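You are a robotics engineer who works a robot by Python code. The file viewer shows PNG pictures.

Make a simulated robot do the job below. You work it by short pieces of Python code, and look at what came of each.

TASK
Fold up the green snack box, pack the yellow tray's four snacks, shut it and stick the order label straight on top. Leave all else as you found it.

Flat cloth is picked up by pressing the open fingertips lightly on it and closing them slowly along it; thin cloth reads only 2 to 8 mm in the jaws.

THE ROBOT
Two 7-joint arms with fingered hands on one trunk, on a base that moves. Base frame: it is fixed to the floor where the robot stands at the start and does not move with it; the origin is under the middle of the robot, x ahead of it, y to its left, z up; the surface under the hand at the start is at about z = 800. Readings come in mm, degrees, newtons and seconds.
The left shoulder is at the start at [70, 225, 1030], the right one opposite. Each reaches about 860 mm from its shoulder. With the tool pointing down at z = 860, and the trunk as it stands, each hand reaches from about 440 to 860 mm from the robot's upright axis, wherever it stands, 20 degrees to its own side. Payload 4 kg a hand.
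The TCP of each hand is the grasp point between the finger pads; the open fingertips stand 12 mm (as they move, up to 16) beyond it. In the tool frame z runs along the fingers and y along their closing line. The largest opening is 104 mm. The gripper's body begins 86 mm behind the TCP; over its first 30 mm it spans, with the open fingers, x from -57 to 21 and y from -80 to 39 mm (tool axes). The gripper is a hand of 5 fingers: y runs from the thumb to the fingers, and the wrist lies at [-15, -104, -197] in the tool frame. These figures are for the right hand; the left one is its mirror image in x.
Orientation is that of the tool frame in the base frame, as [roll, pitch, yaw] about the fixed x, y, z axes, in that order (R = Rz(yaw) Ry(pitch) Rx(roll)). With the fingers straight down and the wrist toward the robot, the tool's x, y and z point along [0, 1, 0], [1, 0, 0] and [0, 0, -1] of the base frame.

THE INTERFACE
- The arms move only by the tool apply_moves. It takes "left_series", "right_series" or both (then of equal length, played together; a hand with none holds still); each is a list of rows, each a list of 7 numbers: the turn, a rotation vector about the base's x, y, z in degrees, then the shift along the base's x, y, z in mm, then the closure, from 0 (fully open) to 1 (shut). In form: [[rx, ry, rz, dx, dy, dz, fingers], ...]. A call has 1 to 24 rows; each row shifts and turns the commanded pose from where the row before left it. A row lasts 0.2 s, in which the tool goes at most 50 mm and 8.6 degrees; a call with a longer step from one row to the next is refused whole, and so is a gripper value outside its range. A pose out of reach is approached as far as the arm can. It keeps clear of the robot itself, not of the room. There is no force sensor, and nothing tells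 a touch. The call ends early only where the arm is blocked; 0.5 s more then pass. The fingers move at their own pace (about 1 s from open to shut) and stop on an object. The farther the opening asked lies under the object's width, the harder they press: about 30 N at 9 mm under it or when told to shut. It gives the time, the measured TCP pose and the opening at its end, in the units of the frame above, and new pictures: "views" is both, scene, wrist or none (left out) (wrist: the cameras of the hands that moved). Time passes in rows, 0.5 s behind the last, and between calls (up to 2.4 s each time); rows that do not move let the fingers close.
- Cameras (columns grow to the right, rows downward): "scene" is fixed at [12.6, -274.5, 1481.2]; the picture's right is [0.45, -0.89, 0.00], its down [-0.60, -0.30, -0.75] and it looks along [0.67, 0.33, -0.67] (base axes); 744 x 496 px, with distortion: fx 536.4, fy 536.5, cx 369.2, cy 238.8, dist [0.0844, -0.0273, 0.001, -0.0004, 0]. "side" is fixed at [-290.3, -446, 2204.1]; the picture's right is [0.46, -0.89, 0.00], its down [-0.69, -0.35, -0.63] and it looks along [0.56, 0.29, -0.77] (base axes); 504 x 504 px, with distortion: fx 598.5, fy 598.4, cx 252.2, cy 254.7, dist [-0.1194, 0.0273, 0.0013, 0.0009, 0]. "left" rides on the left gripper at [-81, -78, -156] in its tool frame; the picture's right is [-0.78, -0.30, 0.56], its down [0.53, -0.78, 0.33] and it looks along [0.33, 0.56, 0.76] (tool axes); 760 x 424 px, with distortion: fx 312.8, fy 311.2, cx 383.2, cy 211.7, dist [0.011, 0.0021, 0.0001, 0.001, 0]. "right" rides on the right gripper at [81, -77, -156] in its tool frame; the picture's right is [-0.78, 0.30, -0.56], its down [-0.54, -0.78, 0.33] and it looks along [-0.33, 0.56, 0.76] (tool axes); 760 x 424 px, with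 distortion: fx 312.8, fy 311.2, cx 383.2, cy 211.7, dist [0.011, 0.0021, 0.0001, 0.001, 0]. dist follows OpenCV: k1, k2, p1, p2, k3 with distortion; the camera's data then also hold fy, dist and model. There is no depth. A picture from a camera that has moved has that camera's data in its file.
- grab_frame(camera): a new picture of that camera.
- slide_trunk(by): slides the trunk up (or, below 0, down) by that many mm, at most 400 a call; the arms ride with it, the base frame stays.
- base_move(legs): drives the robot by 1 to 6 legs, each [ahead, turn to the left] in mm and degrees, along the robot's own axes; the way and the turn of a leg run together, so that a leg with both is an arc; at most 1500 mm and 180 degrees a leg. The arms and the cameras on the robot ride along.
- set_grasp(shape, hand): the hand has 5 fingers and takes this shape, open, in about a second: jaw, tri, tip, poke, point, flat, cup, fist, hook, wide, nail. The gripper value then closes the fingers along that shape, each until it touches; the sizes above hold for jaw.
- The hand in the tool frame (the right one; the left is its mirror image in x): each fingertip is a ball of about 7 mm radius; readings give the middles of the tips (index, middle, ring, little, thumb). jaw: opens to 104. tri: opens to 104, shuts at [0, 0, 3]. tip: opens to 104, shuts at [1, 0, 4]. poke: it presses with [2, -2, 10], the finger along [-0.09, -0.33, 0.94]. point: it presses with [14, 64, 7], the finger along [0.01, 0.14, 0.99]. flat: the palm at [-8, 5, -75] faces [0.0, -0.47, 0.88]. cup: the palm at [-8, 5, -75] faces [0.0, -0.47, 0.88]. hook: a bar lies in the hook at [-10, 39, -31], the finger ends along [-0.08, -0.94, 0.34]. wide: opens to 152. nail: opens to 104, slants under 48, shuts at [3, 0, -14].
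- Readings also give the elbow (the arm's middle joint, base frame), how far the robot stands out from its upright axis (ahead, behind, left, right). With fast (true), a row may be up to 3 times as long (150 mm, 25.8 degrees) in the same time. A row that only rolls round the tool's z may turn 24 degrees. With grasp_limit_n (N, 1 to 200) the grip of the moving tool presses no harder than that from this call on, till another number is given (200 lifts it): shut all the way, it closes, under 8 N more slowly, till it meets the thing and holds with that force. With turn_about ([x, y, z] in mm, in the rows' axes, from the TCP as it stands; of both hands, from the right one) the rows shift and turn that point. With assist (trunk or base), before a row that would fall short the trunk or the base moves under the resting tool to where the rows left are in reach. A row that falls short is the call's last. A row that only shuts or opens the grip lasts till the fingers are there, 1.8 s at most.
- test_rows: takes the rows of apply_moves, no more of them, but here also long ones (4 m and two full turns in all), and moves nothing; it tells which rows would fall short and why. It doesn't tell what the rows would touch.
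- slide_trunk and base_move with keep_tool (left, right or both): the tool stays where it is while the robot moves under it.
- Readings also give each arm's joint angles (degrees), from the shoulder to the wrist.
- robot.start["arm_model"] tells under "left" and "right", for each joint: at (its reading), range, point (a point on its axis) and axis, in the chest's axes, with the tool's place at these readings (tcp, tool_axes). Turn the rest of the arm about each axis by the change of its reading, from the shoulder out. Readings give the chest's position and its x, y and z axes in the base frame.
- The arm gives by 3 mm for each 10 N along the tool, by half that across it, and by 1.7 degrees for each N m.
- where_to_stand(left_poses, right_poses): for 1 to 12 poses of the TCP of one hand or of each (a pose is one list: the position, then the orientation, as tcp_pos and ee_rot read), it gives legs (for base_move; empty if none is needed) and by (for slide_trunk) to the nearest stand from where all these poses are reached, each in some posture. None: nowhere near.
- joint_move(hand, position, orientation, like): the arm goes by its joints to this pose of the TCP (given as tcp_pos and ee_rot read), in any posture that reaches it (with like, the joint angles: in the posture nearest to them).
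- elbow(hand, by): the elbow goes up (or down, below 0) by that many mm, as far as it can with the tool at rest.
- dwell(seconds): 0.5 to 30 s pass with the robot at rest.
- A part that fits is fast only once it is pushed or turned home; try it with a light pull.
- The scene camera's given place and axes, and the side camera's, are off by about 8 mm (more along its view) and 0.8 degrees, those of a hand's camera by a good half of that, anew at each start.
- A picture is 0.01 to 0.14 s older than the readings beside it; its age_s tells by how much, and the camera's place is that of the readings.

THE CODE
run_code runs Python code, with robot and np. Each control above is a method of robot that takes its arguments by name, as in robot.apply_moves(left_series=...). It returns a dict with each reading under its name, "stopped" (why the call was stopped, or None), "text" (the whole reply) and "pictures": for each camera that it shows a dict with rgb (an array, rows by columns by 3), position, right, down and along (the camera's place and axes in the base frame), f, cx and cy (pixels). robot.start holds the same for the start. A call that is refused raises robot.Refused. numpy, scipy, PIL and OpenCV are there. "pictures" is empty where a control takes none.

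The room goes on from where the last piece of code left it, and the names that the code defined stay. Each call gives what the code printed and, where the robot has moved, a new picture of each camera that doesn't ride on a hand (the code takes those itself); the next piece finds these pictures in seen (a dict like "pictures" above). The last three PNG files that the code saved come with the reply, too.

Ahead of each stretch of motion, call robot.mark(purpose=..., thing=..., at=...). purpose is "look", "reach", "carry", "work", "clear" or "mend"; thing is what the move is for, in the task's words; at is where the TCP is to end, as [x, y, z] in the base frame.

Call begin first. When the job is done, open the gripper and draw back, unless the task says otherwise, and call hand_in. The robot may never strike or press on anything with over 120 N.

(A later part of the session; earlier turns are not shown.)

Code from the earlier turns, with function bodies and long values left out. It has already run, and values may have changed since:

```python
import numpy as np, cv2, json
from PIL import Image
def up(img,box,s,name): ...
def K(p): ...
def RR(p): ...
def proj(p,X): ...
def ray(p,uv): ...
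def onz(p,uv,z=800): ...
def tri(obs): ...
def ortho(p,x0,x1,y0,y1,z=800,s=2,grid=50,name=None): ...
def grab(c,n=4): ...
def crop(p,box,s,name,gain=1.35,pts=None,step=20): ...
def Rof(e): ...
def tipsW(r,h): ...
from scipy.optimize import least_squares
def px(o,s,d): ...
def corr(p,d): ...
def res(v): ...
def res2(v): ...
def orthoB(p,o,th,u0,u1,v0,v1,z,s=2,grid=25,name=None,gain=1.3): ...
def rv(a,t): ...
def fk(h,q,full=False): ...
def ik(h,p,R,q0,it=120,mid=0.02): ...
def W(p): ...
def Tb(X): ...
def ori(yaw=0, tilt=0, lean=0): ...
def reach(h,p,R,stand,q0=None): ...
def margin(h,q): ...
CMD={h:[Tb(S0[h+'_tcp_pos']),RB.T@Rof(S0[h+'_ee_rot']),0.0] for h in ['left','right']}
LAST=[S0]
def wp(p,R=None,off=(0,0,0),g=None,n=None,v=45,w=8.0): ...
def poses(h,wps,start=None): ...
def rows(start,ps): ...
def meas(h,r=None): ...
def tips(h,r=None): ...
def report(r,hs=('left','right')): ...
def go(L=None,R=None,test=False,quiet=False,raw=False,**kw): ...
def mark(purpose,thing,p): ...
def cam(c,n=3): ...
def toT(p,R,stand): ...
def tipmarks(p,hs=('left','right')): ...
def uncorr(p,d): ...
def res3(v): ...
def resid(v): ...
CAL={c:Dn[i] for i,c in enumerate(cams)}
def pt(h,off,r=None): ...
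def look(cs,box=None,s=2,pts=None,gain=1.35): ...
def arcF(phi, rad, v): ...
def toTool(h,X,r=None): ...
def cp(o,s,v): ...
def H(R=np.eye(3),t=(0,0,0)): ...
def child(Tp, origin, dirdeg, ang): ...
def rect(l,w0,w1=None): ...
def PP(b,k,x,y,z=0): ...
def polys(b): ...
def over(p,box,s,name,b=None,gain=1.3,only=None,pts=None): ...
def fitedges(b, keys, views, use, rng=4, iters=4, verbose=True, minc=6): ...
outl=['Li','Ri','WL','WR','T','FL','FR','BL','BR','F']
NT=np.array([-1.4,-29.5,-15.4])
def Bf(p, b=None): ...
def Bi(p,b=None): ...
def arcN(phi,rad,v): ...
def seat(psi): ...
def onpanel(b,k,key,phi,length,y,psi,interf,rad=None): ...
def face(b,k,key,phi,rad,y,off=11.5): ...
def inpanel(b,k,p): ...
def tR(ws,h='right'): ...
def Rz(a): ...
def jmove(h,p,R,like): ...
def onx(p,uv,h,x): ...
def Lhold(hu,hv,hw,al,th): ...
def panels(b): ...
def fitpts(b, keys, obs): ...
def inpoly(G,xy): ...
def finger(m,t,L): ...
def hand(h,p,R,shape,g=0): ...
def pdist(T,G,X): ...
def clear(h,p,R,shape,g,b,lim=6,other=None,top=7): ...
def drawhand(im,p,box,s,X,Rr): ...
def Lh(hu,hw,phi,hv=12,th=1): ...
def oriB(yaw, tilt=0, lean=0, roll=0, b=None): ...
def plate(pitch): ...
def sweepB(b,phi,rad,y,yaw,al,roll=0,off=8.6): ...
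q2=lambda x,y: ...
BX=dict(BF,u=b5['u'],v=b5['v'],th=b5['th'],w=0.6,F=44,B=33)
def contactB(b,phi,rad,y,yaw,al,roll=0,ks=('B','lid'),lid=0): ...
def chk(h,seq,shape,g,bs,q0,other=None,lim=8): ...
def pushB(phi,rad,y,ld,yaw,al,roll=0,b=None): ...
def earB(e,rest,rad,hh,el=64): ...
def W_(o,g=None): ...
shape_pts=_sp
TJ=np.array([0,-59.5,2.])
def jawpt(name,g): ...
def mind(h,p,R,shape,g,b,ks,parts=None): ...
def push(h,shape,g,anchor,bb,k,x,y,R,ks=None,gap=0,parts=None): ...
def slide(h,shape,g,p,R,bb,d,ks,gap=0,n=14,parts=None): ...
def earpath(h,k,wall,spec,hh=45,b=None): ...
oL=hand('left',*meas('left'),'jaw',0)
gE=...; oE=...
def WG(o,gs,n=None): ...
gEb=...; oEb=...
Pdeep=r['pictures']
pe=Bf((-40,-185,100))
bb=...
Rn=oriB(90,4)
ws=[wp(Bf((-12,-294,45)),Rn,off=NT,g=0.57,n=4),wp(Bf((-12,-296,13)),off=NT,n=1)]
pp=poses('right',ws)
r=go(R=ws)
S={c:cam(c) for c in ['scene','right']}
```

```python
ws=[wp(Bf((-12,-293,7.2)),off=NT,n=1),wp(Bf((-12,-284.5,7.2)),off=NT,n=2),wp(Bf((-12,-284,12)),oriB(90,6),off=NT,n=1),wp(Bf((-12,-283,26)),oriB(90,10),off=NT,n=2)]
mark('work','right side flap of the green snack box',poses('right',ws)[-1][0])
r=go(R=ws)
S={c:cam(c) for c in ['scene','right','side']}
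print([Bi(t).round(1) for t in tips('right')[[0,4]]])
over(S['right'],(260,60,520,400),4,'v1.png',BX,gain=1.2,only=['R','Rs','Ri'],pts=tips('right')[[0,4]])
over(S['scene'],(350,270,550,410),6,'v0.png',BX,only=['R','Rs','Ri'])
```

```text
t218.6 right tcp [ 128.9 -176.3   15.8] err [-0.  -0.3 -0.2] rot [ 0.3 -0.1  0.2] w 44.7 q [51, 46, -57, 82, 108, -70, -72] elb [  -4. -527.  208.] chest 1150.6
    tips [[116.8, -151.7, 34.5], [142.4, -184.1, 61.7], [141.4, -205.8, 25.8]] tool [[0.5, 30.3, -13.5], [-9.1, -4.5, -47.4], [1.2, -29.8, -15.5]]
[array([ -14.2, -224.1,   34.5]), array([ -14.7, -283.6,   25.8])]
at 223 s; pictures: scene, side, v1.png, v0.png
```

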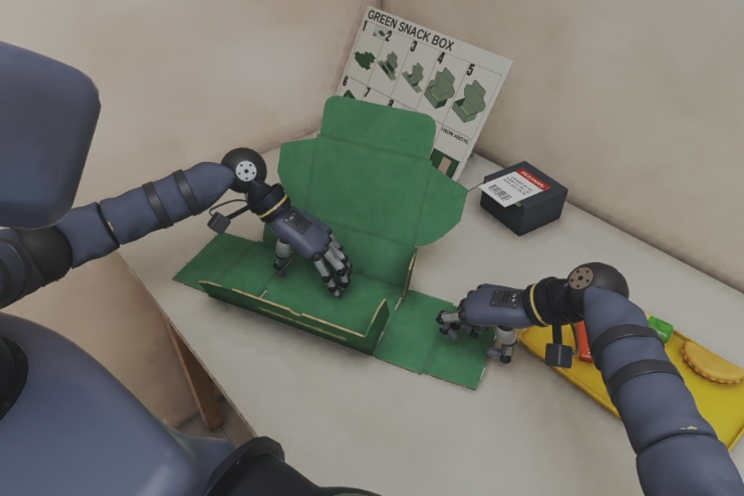

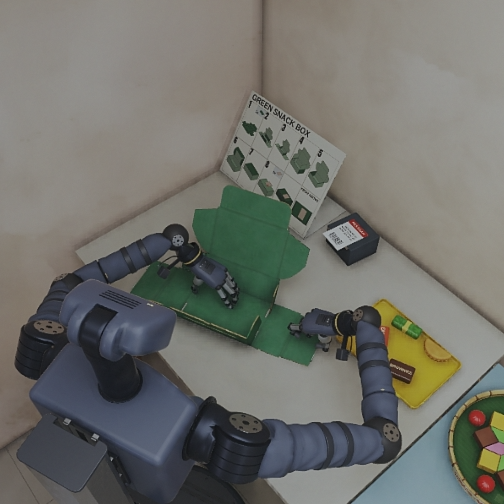

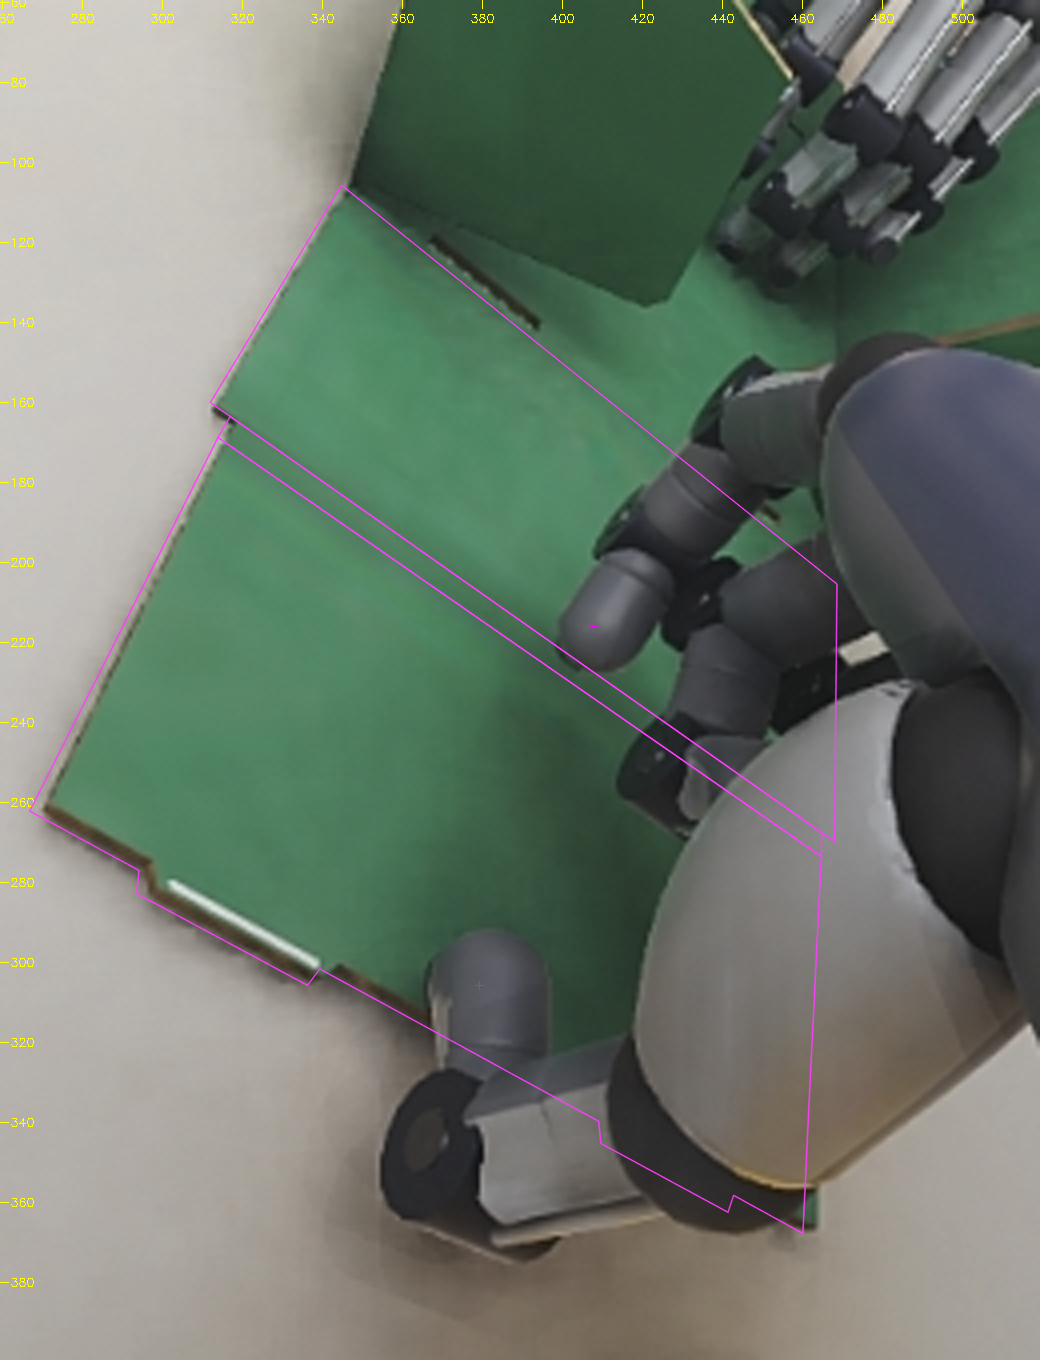

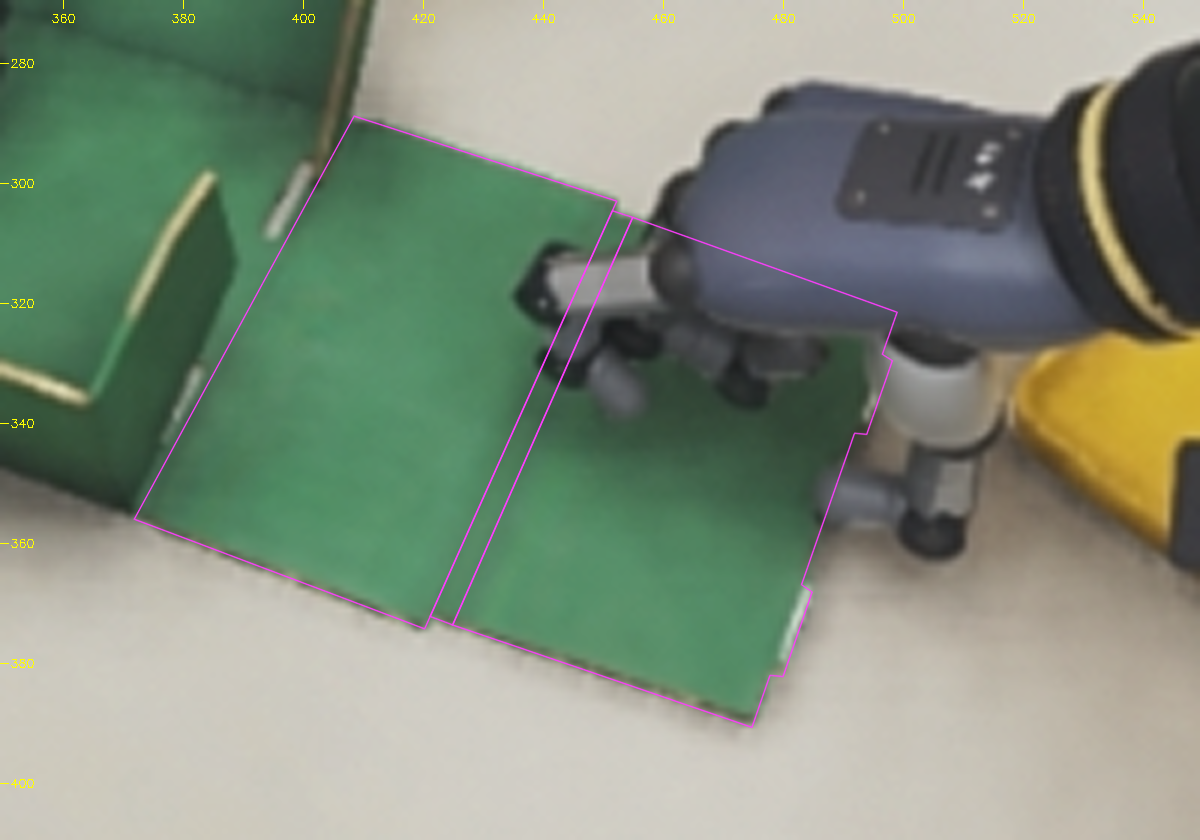

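```python
b5=fitedges(dict(BX),['u','v','th','Ri'],[S['scene'],S['side'],S['right']],['Ri','R','Li','L'],rng=4,iters=5)
b6=fitedges(dict(BX),['u','v','th','R'],[S['scene'],S['side'],S['right']],['Ri','R','Li','L'],rng=4,iters=5)
over(S['right'],(260,220,400,340),9,'v1.png',None,gain=1.3)
print(tips('left')[[0,1,4]].round(1))
```

```text
{'u': 36.7, 'v': 57.8, 'th': 24.8, 'Ri': 3.2} n 378 med 0.5
{'u': 36.4, 'v': 58.2, 'th': 24.9, 'R': 1.1} n 382 med 0.51
[[ 48.7  52.   10. ]
 [ 63.8  57.1   9.6]
 [  4.9 159.2   8.9]]
at 223 s; pictures: v1.png
```

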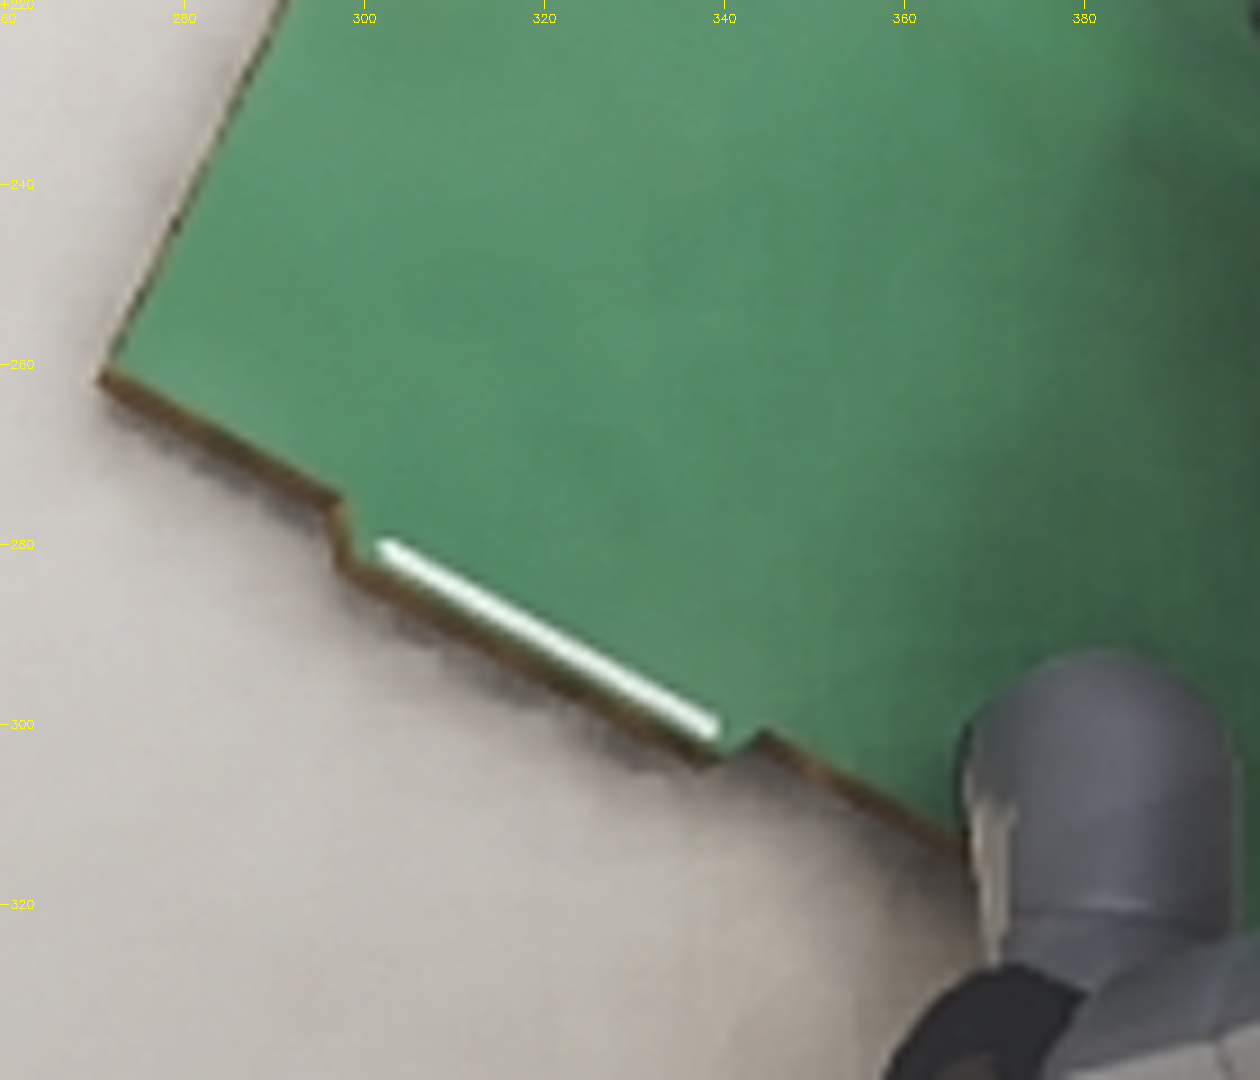

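```python
BX.update(u=36.3,v=58.0,th=24.85)
def TP(v,w,tl,n=1,u=-12,g=None): return wp(Bf((u,v,w)),oriB(90,tl),off=NT,n=n,g=g)
ws=[TP(-293,16,6),TP(-293,6.5,4),TP(-284.3,6.5,4,2)]
mark('work','right side flap of the green snack box',Bf((-12,-220,70)))
r=go(R=ws,views='wrist'); p1=corr(r['pictures']['right'],CAL['right'])
print([Bi(t).round(1) for t in tips('right')[[0,4]]])
over(p1,(260,200,480,400),6,'v1.png',BX,gain=1.3,only=['Ri'],pts=tips('right')[[4]])
```

```text
t224.7 right tcp [ 133.5 -180.    -5.5] err [ 2.7 -2.   1.3] rot [ 0.  -0.1  0. ] w 44.7 q [52, 45, -60, 82, 102, -70, -69] elb [  -4. -519.  206.] chest 1150.6
    tips [[120.7, -153.6, 10.1], [144.9, -183.2, 41.5], [145.3, -208.4, 7.9]] tool [[0.5, 30.3, -13.5], [-9.1, -4.5, -47.4], [1.2, -29.8, -15.5]]
[array([ -12.4, -227.5,   10.1]), array([ -13.1, -287.6,    7.9])]
at 225 s; pictures: scene, side, v1.png
```

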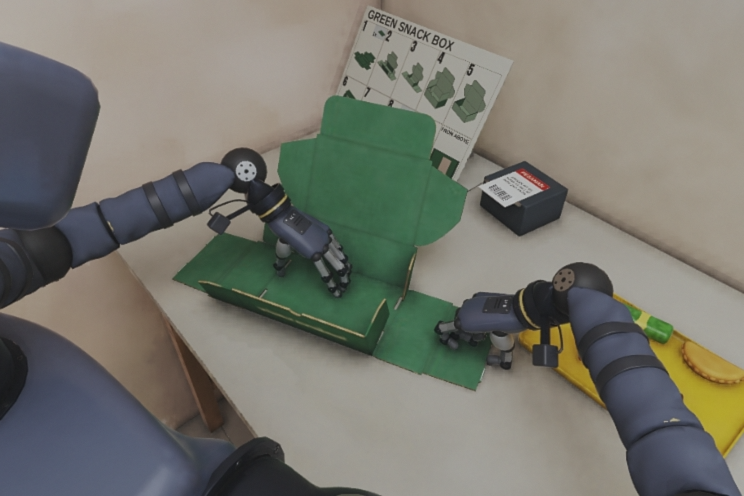

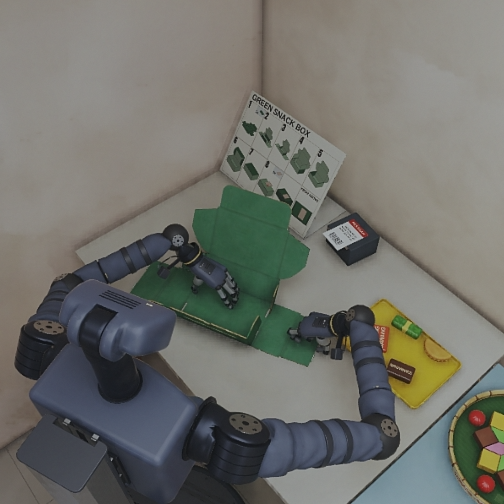

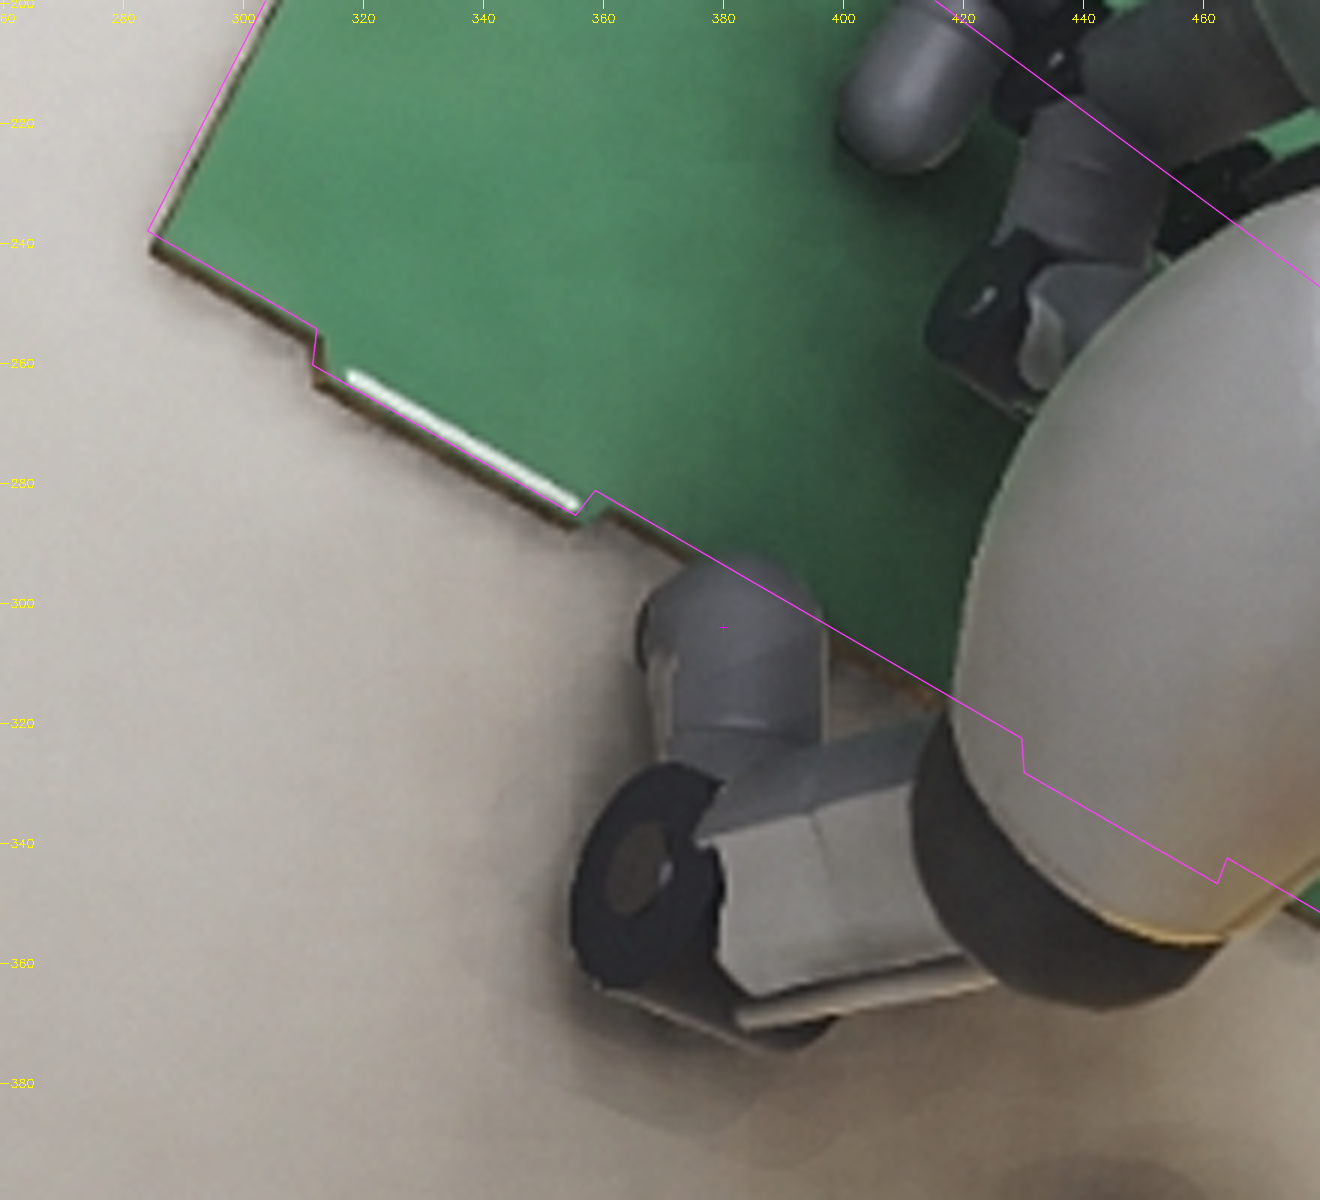

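```python
ws=[TP(-282.3,8,6),TP(-281.3,13,8),TP(-279.8,20,10),TP(-276.5,30,12),TP(-271,42,12),TP(-262,55,12)]
r=go(R=ws)
S={c:cam(c) for c in ['scene','right','side']}
print([Bi(t).round(1) for t in tips('right')[[0,4]]])
over(S['right'],(200,20,560,424),3,'v1.png',None,gain=1.2,pts=tips('right')[[0,4]])
over(S['scene'],(350,270,550,410),6,'v0.png',None)
```

```text
t228.8 right tcp [ 124.2 -158.5   48.7] err [ 3.4 -2.2  2.6] rot [-0.  -0.2 -0.1] w 44.8 q [52, 46, -55, 85, 108, -71, -68] elb [   1. -519.  211.] chest 1150.2
    tips [[112.4, -134.3, 68.2], [138.2, -167.6, 94.2], [135.4, -188.3, 57.1]] tool [[0.5, 30.3, -13.5], [-9.1, -4.5, -47.4], [2.3, -29.3, -14.8]]
[array([ -11.8, -206.5,   68.2]), array([ -13.6, -265.1,   57.1])]
at 233 s; pictures: scene, side, v1.png, v0.png
```

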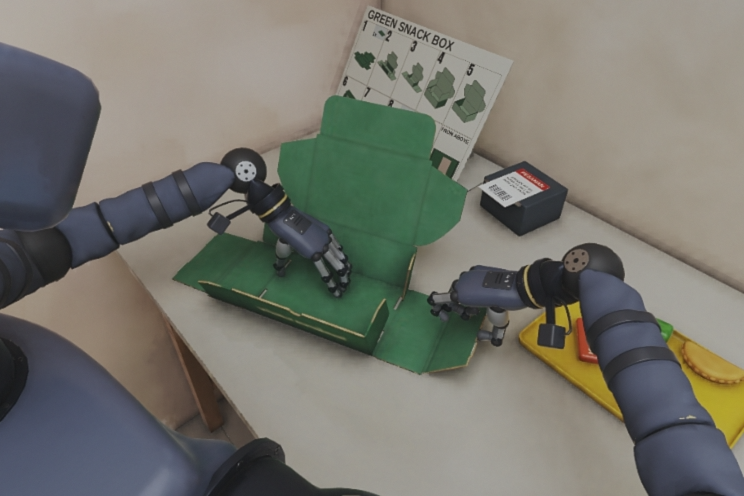

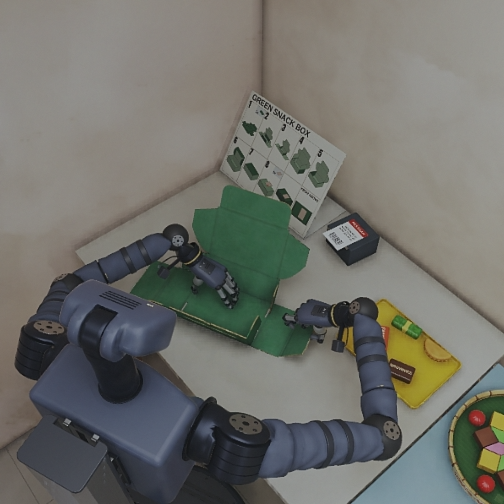

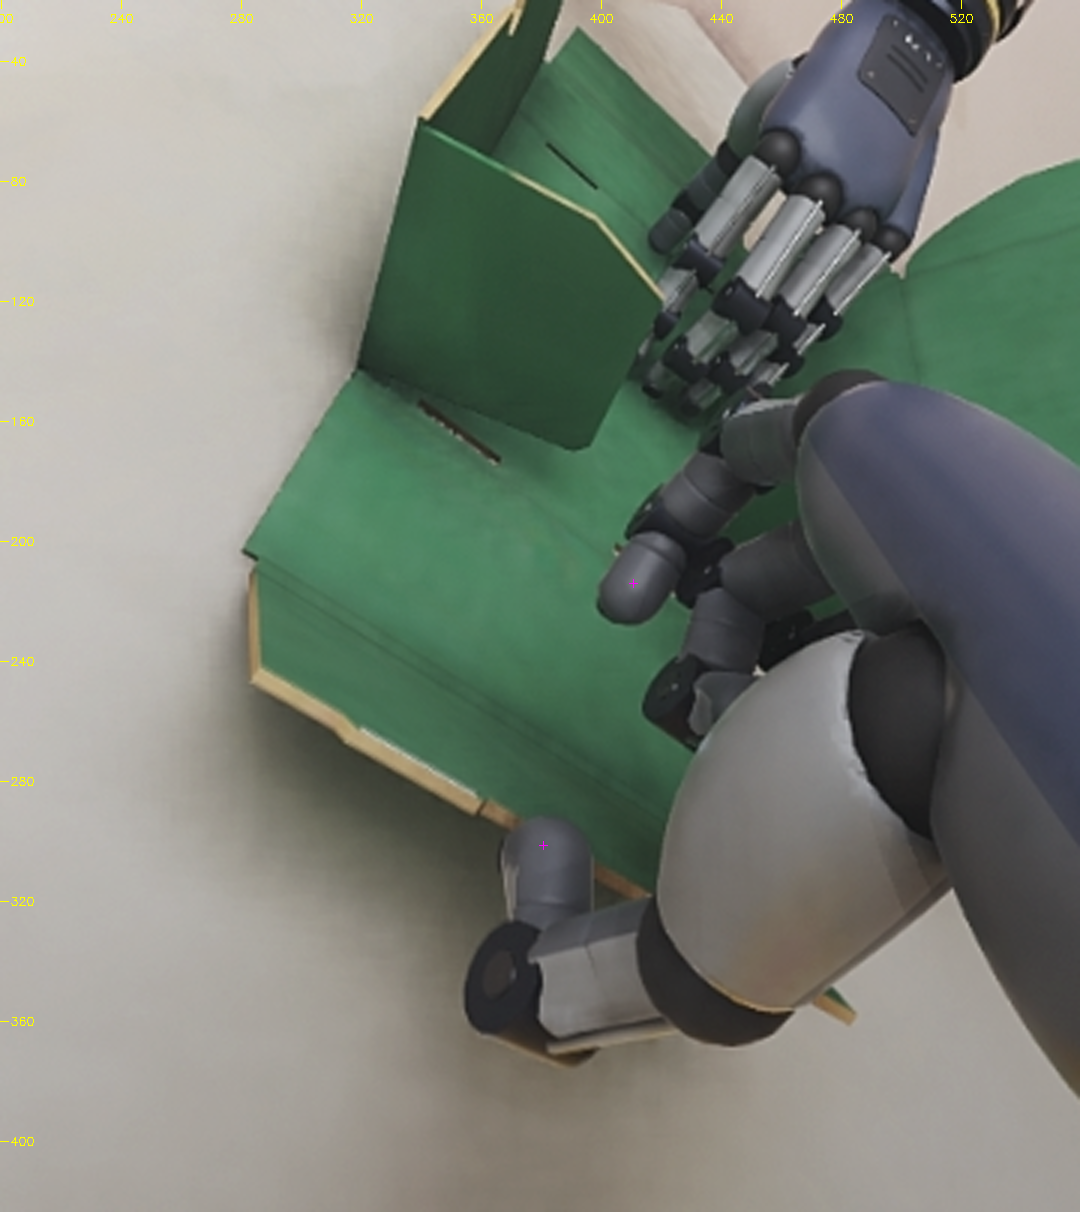

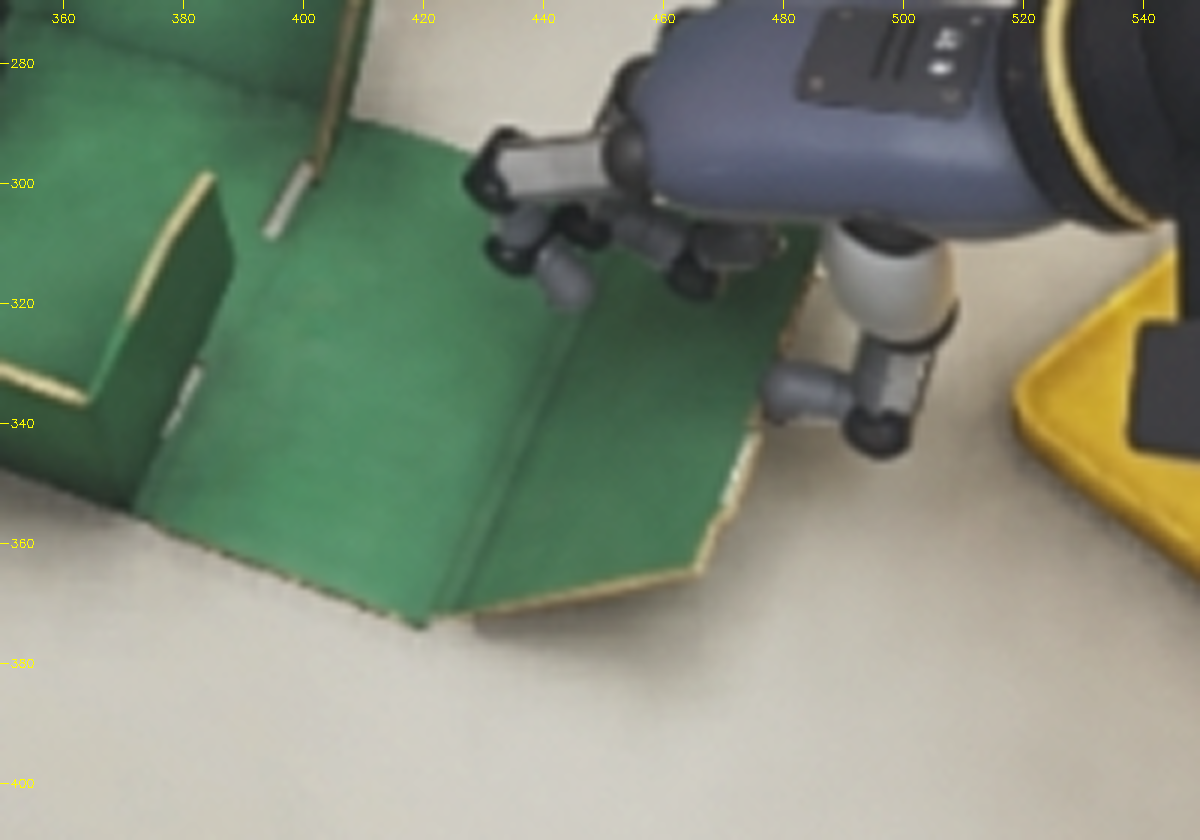

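```python
b5=fitedges(dict(BX,R=1,Rs=21,Ri=21),['u','v','th','R','Ri'],[S['scene'],S['side'],S['right']],['Ri','R','Li','L'],rng=4,iters=5)
print(inpanel(b5,'Ri',tips('right')[4]).round(1))
def neutral(v,w,off=10.0,s=-1,b=None):
    # chain of equal creases under a normal push; thumb centre at |v|,w
    b=b or BX; k='R' if s<0 else 'L'
    def cfg(x):
        ti,r=x; ts=ti*(r+6*np.cos(np.radians(ti)))/r; tR_=ti*(r+6*np.cos(np.radians(ti))+80*np.cos(np.radians(ti+ts)))/r
        return dict(b,**{k:tR_,k+'s':ts,k+'i':ti})
    f=lambda x:(Bi(PP(cfg(x),k+'i',x[1],0,-off),b)-[0,v,w])[1:]
    x=least_squares(f,[12,50],bounds=([0,3],[60,120])).x; c=cfg(x); return c,x[1]
for v,w in [(-251,68),(-238,73),(-224,77),(-214,80),(-240,53),(-248,52),(-215,58),(-195,70),(-175,82),(-155,92),(-135,98),(-122,100)]:
    c,rr=neutral(v,w); print(v,w,'R %.0f alpha %.0f r %.0f'%(c['R'],c['Rs']+c['Ri'],rr))
```

```text
{'u': 37.2, 'v': 59.0, 'th': 25.1, 'R': -1.9, 'Ri': 23.5} n 365 med 0.73
[ 83.8 -15.8  -1.1]
-251 68 R 21 alpha 20 r 63
-238 73 R 26 alpha 22 r 54
-224 77 R 31 alpha 23 r 44
-214 80 R 35 alpha 25 r 37
-240 53 R 21 alpha 16 r 46
-248 52 R 19 alpha 15 r 53
-215 58 R 31 alpha 16 r 25
-195 70 R 44 alpha 16 r 15
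-175 82 R 58 alpha 16 r 10
-155 92 R 71 alpha 18 r 9
-135 98 R 82 alpha 21 r 9
-122 100 R 90 alpha 24 r 9
at 233 s; pictures: none, as the robot has not moved
```

```python
from scipy.optimize import minimize
BX.update(u=36.8,v=58.6,th=25.0)
def chain(a):
    c=np.radians(np.cumsum(a)); d=np.c_[-np.cos(c),np.sin(c)]; P=[np.array([-117.5,2.0])]
    for L_,e in zip((80,6,77),d): P.append(P[-1]+L_*e)
    return np.array(P),d
def hand2(v,w,tl,shape,g,anchor):
    R=ori(90,tl); N,C,Rr=shape_pts(shape,g); X=(C-anchor)@R.T+[0,v,w]; m=(N!='camera')
    return N[m],X[m][:,1:],Rr[m]
def gaps(a,X,Rr):
    P,d=chain(a); best=np.full(len(X),1e9); info=np.zeros((len(X),4))
    for i,L_ in ((0,80),(1,6),(2,77)):
        n=np.array([d[i,1],-d[i,0]]); A=P[i]-n*1.0; t=np.clip((X-A)@d[i],0,L_); e=X-A-t[:,None]*d[i]; ds=np.linalg.norm(e,axis=1); m=ds<best
        best[m]=ds[m]; info[m]=np.c_[np.full(len(X),i),t,np.degrees(np.arctan2(e@d[i],-(e@n))),ds][m]
    return best-Rr-1.2,info
def sim2(path,a0,rest=(0,0,0),stop=93,sub=8,draw=None,el=60):
    a=np.array(a0,float); rest=np.array(rest,float); ims=[]; prev=path[0]
    for q in path:
        for s in np.linspace(0,1,sub+1)[1:]:
            v,w,tl,g=np.array(prev[:4],float)*(1-s)+s*np.array(q[:4],float); shape,an=q[4],q[5]
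            an_=jawpt(an,g) if isinstance(an,str) else an
            N,X,Rr=hand2(v,w,tl,shape,g,an_)
            def E(x):
                gp,_=gaps(x,X,Rr); return 0.5*((x-rest)**2).sum()+400*(np.minimum(gp,0)**2).sum()+100*max(x[0]-stop,0)**2+100*min(x[0],0)**2
            a=minimize(E,a,method='L-BFGS-B',bounds=[(x-7,x+7) for x in a]).x
            rest=np.maximum(rest,a-el)
        gp,inf=gaps(a,X,Rr); cs={}
        for i in np.argsort(gp):
            if gp[i]<1.0 and str(N[i]) not in cs: cs[str(N[i])]=('osi'[int(inf[i,0])],int(inf[i,1]),int(inf[i,2]))
        print([round(float(x),2) for x in q[:4]],'R %.0f alpha %.0f'%(a[0],a[1]+a[2]),'tip',chain(a)[0][-1].round(0),cs,'low %.0f'%(X[:,1]-Rr).min())
        im=np.full((330,420,3),255,np.uint8); f=lambda p:(int(p[0]+400),int(315-p[1]))
        for x,r_,n in zip(X,Rr,N): cv2.circle(im,f(x),int(r_),(200,120,120) if 'thumb' in n else (150,150,220),-1)
        cv2.line(im,f((-400,0)),f((20,0)),(0,0,0),1); cv2.line(im,f((-114.5,0)),f((-114.5,87)),(200,150,0),1)
        cv2.polylines(im,[np.array([f(p) for p in chain(a)[0]])],False,(0,140,0),2); ims.append(im); prev=q
    if draw:
        while len(ims)%4: ims.append(ims[0]*0+255)
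        Image.fromarray(np.vstack([np.hstack(ims[i:i+4]) for i in range(0,len(ims),4)])).save(draw)
    return a,rest
P1=[(-246,53,20,0),(-225,52,25,0),(-203,58,30,0),(-184,68,34,0),(-165,78,36,0),(-146,85,36,0),(-130,88,36,0),(-121,88,36,0)]
a,rest=sim2([p+('jaw','T') for p in P1],(24,14,14),draw='v0.png')
```

```text
[-246.0, 53.0, 20.0, 0.0] R 19 alpha 38 tip [-240.   97.] {'thenar': ('i', 77, 65), 'thumb': ('i', 77, 37)} low 46
[-225.0, 52.0, 25.0, 0.0] R 30 alpha 37 tip [-220.  118.] {'thenar': ('i', 77, 13)} low 45
[-203.0, 58.0, 30.0, 0.0] R 35 alpha 42 tip [-204.  128.] {'thenar': ('i', 77, 8)} low 51
[-184.0, 68.0, 34.0, 0.0] R 48 alpha 29 tip [-190.  142.] {'thumbtip': ('i', 3, 0), 'thenar': ('i', 77, 11)} low 61
[-165.0, 78.0, 36.0, 0.0] R 64 alpha 12 tip [-174.  154.] {'thumbtip': ('i', 1, 0), 'thenar': ('i', 77, 4)} low 71
[-146.0, 85.0, 36.0, 0.0] R 77 alpha 5 tip [-146.  162.] {'thumbtip': ('i', 0, 0)} low 78
[-130.0, 88.0, 36.0, 0.0] R 88 alpha 4 tip [-117.  165.] {'thumbtip': ('s', 5, 0)} low 81
[-121.0, 88.0, 36.0, 0.0] R 94 alpha 10 tip [-92. 162.] {'thumbtip': ('s', 4, 0)} low 81
at 233 s; pictures: v0.png
```

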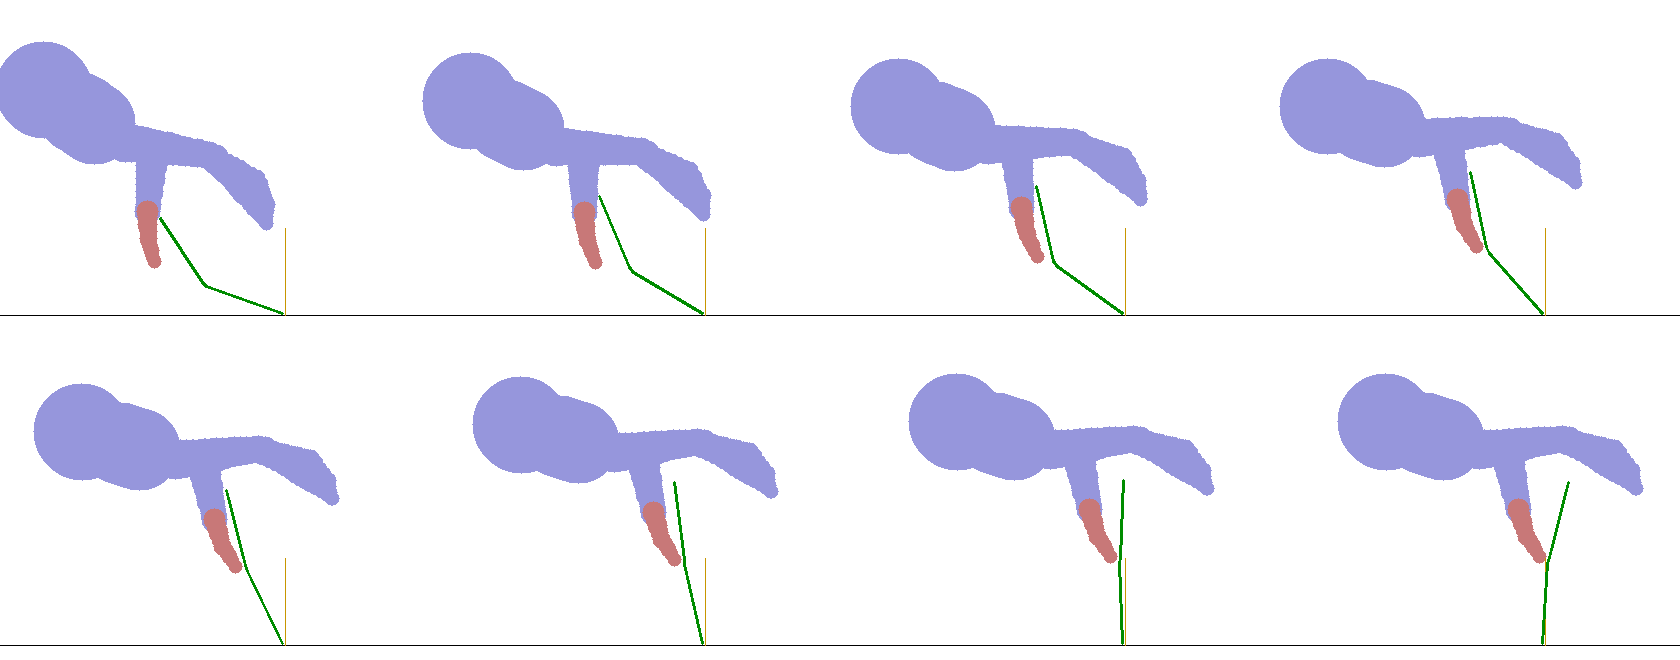

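```python
def M2T(v,w,tl,g):
    d=ori(90,tl)@(jawpt('T',g)-jawpt('M',g)); return (round(v+d[1]),round(w+d[2]),tl,g)
g=0.45
P2=[M2T(-268,92,55,g),M2T(-235,92,55,g),M2T(-200,102,56,g),M2T(-165,112,57,g),M2T(-130,120,57,g),M2T(-105,122,57,g),(-127,62,52,g),(-127,59,41,g),(-127,55,30,g),(-127,50,19,g),(-127,45,9,g),(-127,39,0,g),(-127,33,-6,g),(-127,31,-4,0.6),(-127,30,-2,0.75),(-127,29,0,0.9)]
a,rest=sim2([p+('jaw','T') for p in P2],(33,0,0),rest=(33,0,0),draw='v0.png')
```

```text
[-311.0, 34.0, 55.0, 0.45] R 33 alpha 0 tip [-254.   91.] {} low 27
[-278.0, 34.0, 55.0, 0.45] R 33 alpha -0 tip [-254.   91.] {} low 27
[-242.0, 43.0, 56.0, 0.45] R 33 alpha -0 tip [-254.   91.] {} low 36
[-205.0, 53.0, 57.0, 0.45] R 36 alpha 1 tip [-249.   99.] {'thumbtip': ('i', 14, 0), 'thenar': ('i', 77, 19)} low 46
[-170.0, 61.0, 57.0, 0.45] R 56 alpha -0 tip [-210.  137.] {'thumbtip': ('o', 78, 0)} low 54
[-145.0, 63.0, 57.0, 0.45] R 75 alpha -40 tip [-203.  129.] {'palm': ('i', 77, 105), 'thenar': ('i', 77, 22)} low 56
[-127.0, 62.0, 52.0, 0.45] R 92 alpha -55 tip [-179.  133.] {'palm': ('i', 77, 109), 'thenar': ('i', 77, 26)} low 55
[-127.0, 59.0, 41.0, 0.45] R 96 alpha -54 tip [-165.  139.] {'palm': ('i', 77, 116), 'thenar': ('i', 77, 30)} low 52
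[-127.0, 55.0, 30.0, 0.45] R 100 alpha -52 tip [-150.  141.] {'thenar': ('i', 77, 34), 'palm': ('i', 77, 123)} low 48
[-127.0, 50.0, 19.0, 0.45] R 107 alpha -53 tip [-134.  140.] {'thenar': ('i', 77, 38), 'palm': ('i', 77, 131)} low 42
[-127.0, 45.0, 9.0, 0.45] R 116 alpha -60 tip [-119.  135.] {'thenar': ('i', 77, 45), 'palm': ('i', 77, 142)} low 37
[-127.0, 39.0, 0.0, 0.45] R 127 alpha -70 tip [-106.  127.] {'thenar': ('i', 77, 52), 'palm': ('i', 77, 153)} low 30
[-127.0, 33.0, -6.0, 0.45] R 134 alpha -77 tip [-99. 120.] {'thenar': ('i', 77, 56), 'littletip': ('s', 6, 88), 'palm': ('i', 77, 145), 'little': ('s', 6, 28)} low 17
[-127.0, 31.0, -4.0, 0.6] R 126 alpha -73 tip [-113.  123.] {'thenar': ('i', 77, 45), 'littletip': ('s', 6, 40), 'little': ('s', 6, 40), 'palm': ('i', 77, 165), 'index': ('s', 6, 34)} low 18
[-127.0, 30.0, -2.0, 0.75] R 95 alpha -125 tip [-171.   45.] {'thumb': ('i', 41, 179), 'thumbtip': ('i', 46, 0)} low 20
[-127.0, 29.0, 0.0, 0.9] R 96 alpha -133 tip [-169.   41.] {'thumb': ('i', 48, -179), 'thumbtip': ('i', 52, 0)} low 21
at 233 s; pictures: v0.png
```

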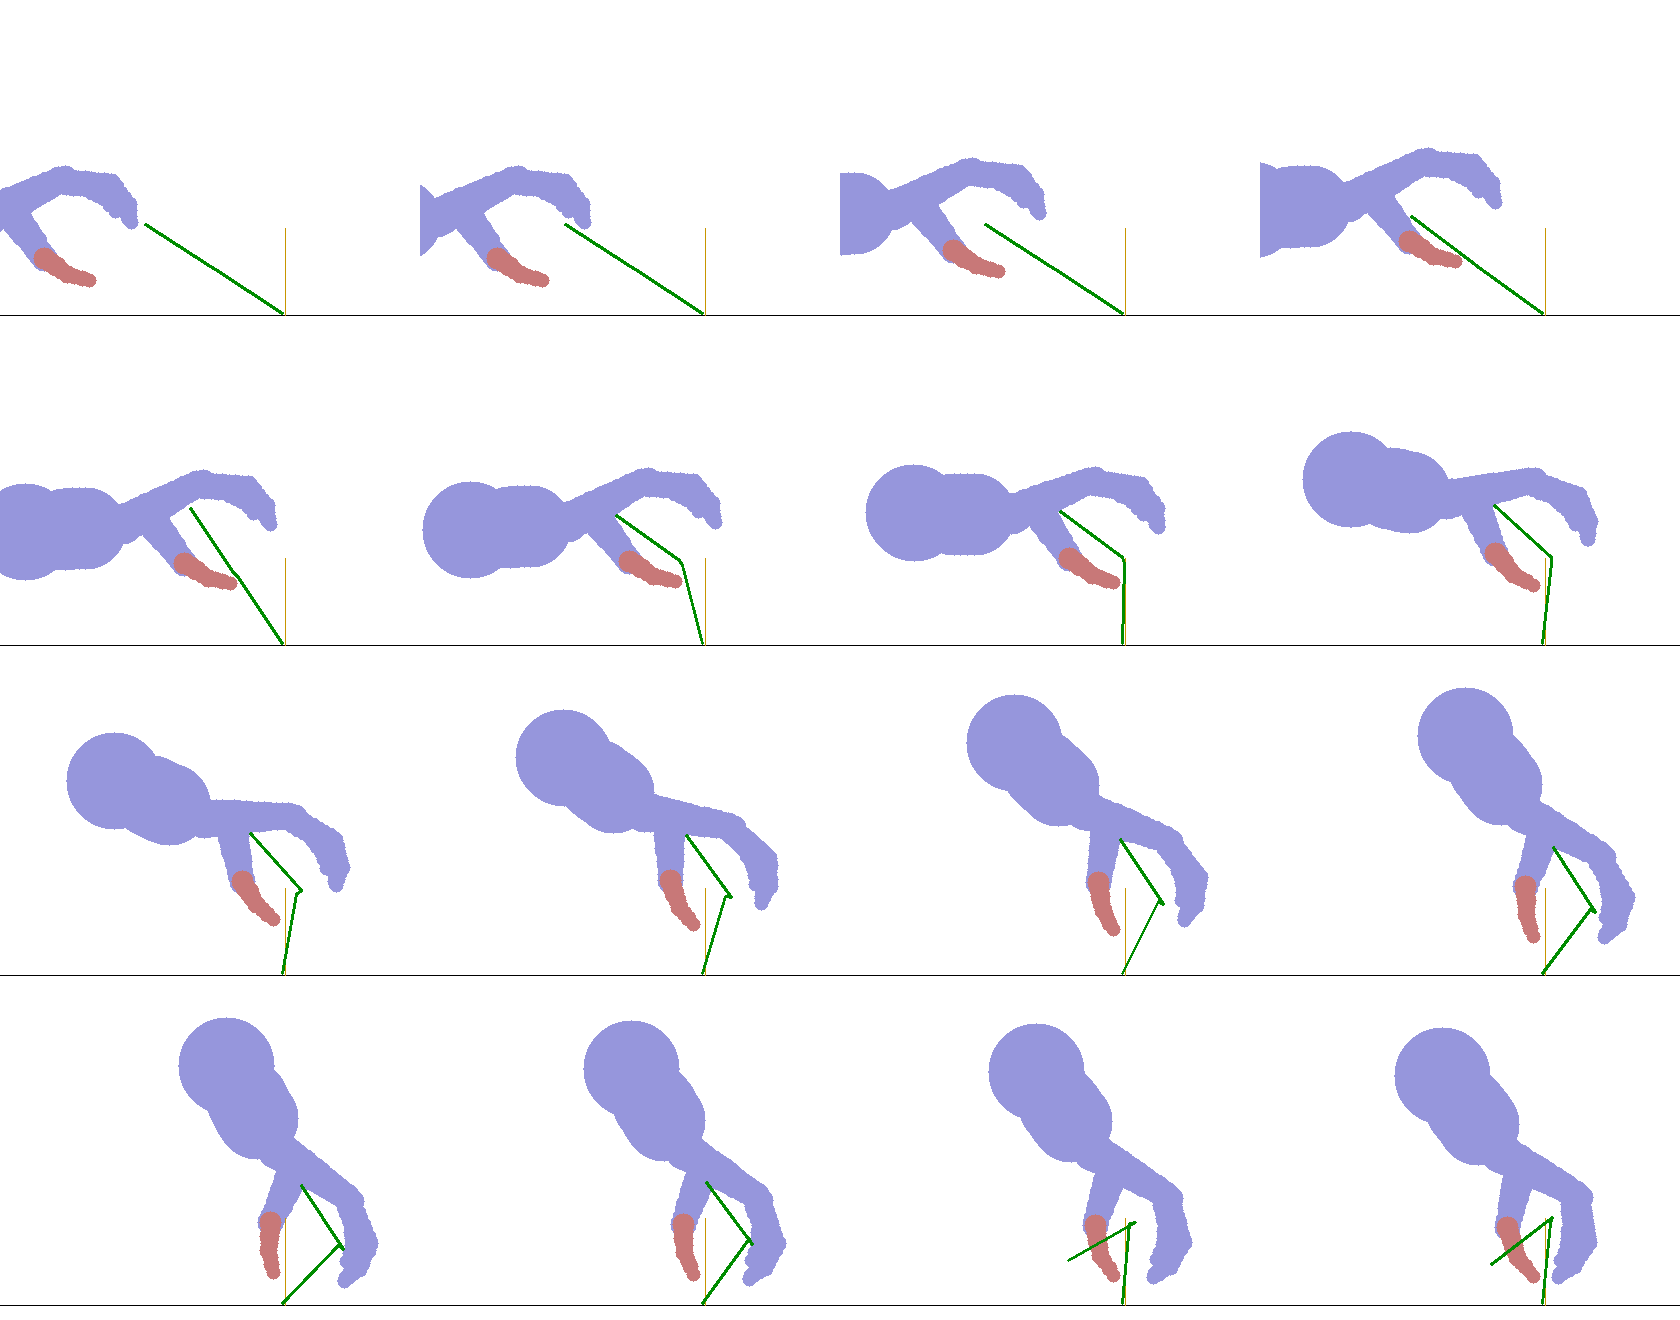

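```python
g=0.45
P2=[M2T(-268,72,44,g),M2T(-243,80,47,g),M2T(-215,94,52,g),M2T(-183,107,55,g),M2T(-150,117,57,g),M2T(-120,123,57,g),M2T(-100,123,55,g),(-127,63,46,g),(-127,60,36,g),(-127,56,26,g),(-127,51,16,g),(-127,45,7,g),(-127,38,0,g),(-127,35,-2,0.6),(-127,33,-2,0.75),(-127,31,0,0.9)]
a,rest=sim2([p+('jaw','T') for p in P2],(33,2,2),rest=(33,2,2),draw='v0.png')
```

```text
[-321.0, 23.0, 44.0, 0.45] R 33 alpha 4 tip [-251.   95.] {} low 16
[-293.0, 28.0, 47.0, 0.45] R 38 alpha 9 tip [-238.  111.] {'middle': ('i', 77, 4)} low 21
[-261.0, 38.0, 52.0, 0.45] R 33 alpha 4 tip [-251.   95.] {} low 31
[-226.0, 49.0, 55.0, 0.45] R 33 alpha 4 tip [-251.   95.] {} low 42
[-190.0, 58.0, 57.0, 0.45] R 43 alpha 6 tip [-230.  120.] {'thumbtip': ('i', 4, 0)} low 51
[-160.0, 64.0, 57.0, 0.45] R 63 alpha 0 tip [-190.  148.] {'thumbtip': ('o', 74, 0), 'little': ('i', 77, 111), 'palm': ('i', 77, 90)} low 57
[-143.0, 65.0, 55.0, 0.45] R 85 alpha -31 tip [-172.  150.] {'palm': ('i', 77, 107), 'little': ('i', 77, 129)} low 58
[-127.0, 63.0, 46.0, 0.45] R 93 alpha -51 tip [-172.  139.] {'palm': ('i', 77, 110), 'thenar': ('i', 77, 26)} low 56
[-127.0, 60.0, 36.0, 0.45] R 97 alpha -50 tip [-158.  143.] {'palm': ('i', 77, 116), 'thenar': ('i', 77, 30)} low 53
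[-127.0, 56.0, 26.0, 0.45] R 101 alpha -49 tip [-144.  144.] {'thenar': ('i', 77, 34), 'palm': ('i', 77, 123)} low 49
[-127.0, 51.0, 16.0, 0.45] R 108 alpha -51 tip [-129.  141.] {'thenar': ('i', 77, 38), 'palm': ('i', 77, 131)} low 43
[-127.0, 45.0, 7.0, 0.45] R 118 alpha -60 tip [-116.  135.] {'thenar': ('i', 77, 45), 'palm': ('i', 77, 143)} low 37
[-127.0, 38.0, 0.0, 0.45] R 128 alpha -71 tip [-106.  126.] {'thenar': ('i', 77, 53), 'palm': ('i', 77, 154)} low 29
[-127.0, 35.0, -2.0, 0.6] R 125 alpha -70 tip [-114.  125.] {'thenar': ('i', 77, 52), 'littletip': ('s', 6, 97), 'little': ('s', 6, 4), 'palm': ('i', 77, 150), 'index': ('s', 6, 52)} low 24
[-127.0, 33.0, -2.0, 0.75] R 98 alpha -100 tip [-178.   77.] {'thumb': ('i', 42, 0), 'thenar': ('i', 43, -179)} low 23
[-127.0, 31.0, 0.0, 0.9] R 94 alpha -121 tip [-176.   51.] {'thumb': ('i', 46, 0)} low 23
at 233 s; pictures: v0.png
```

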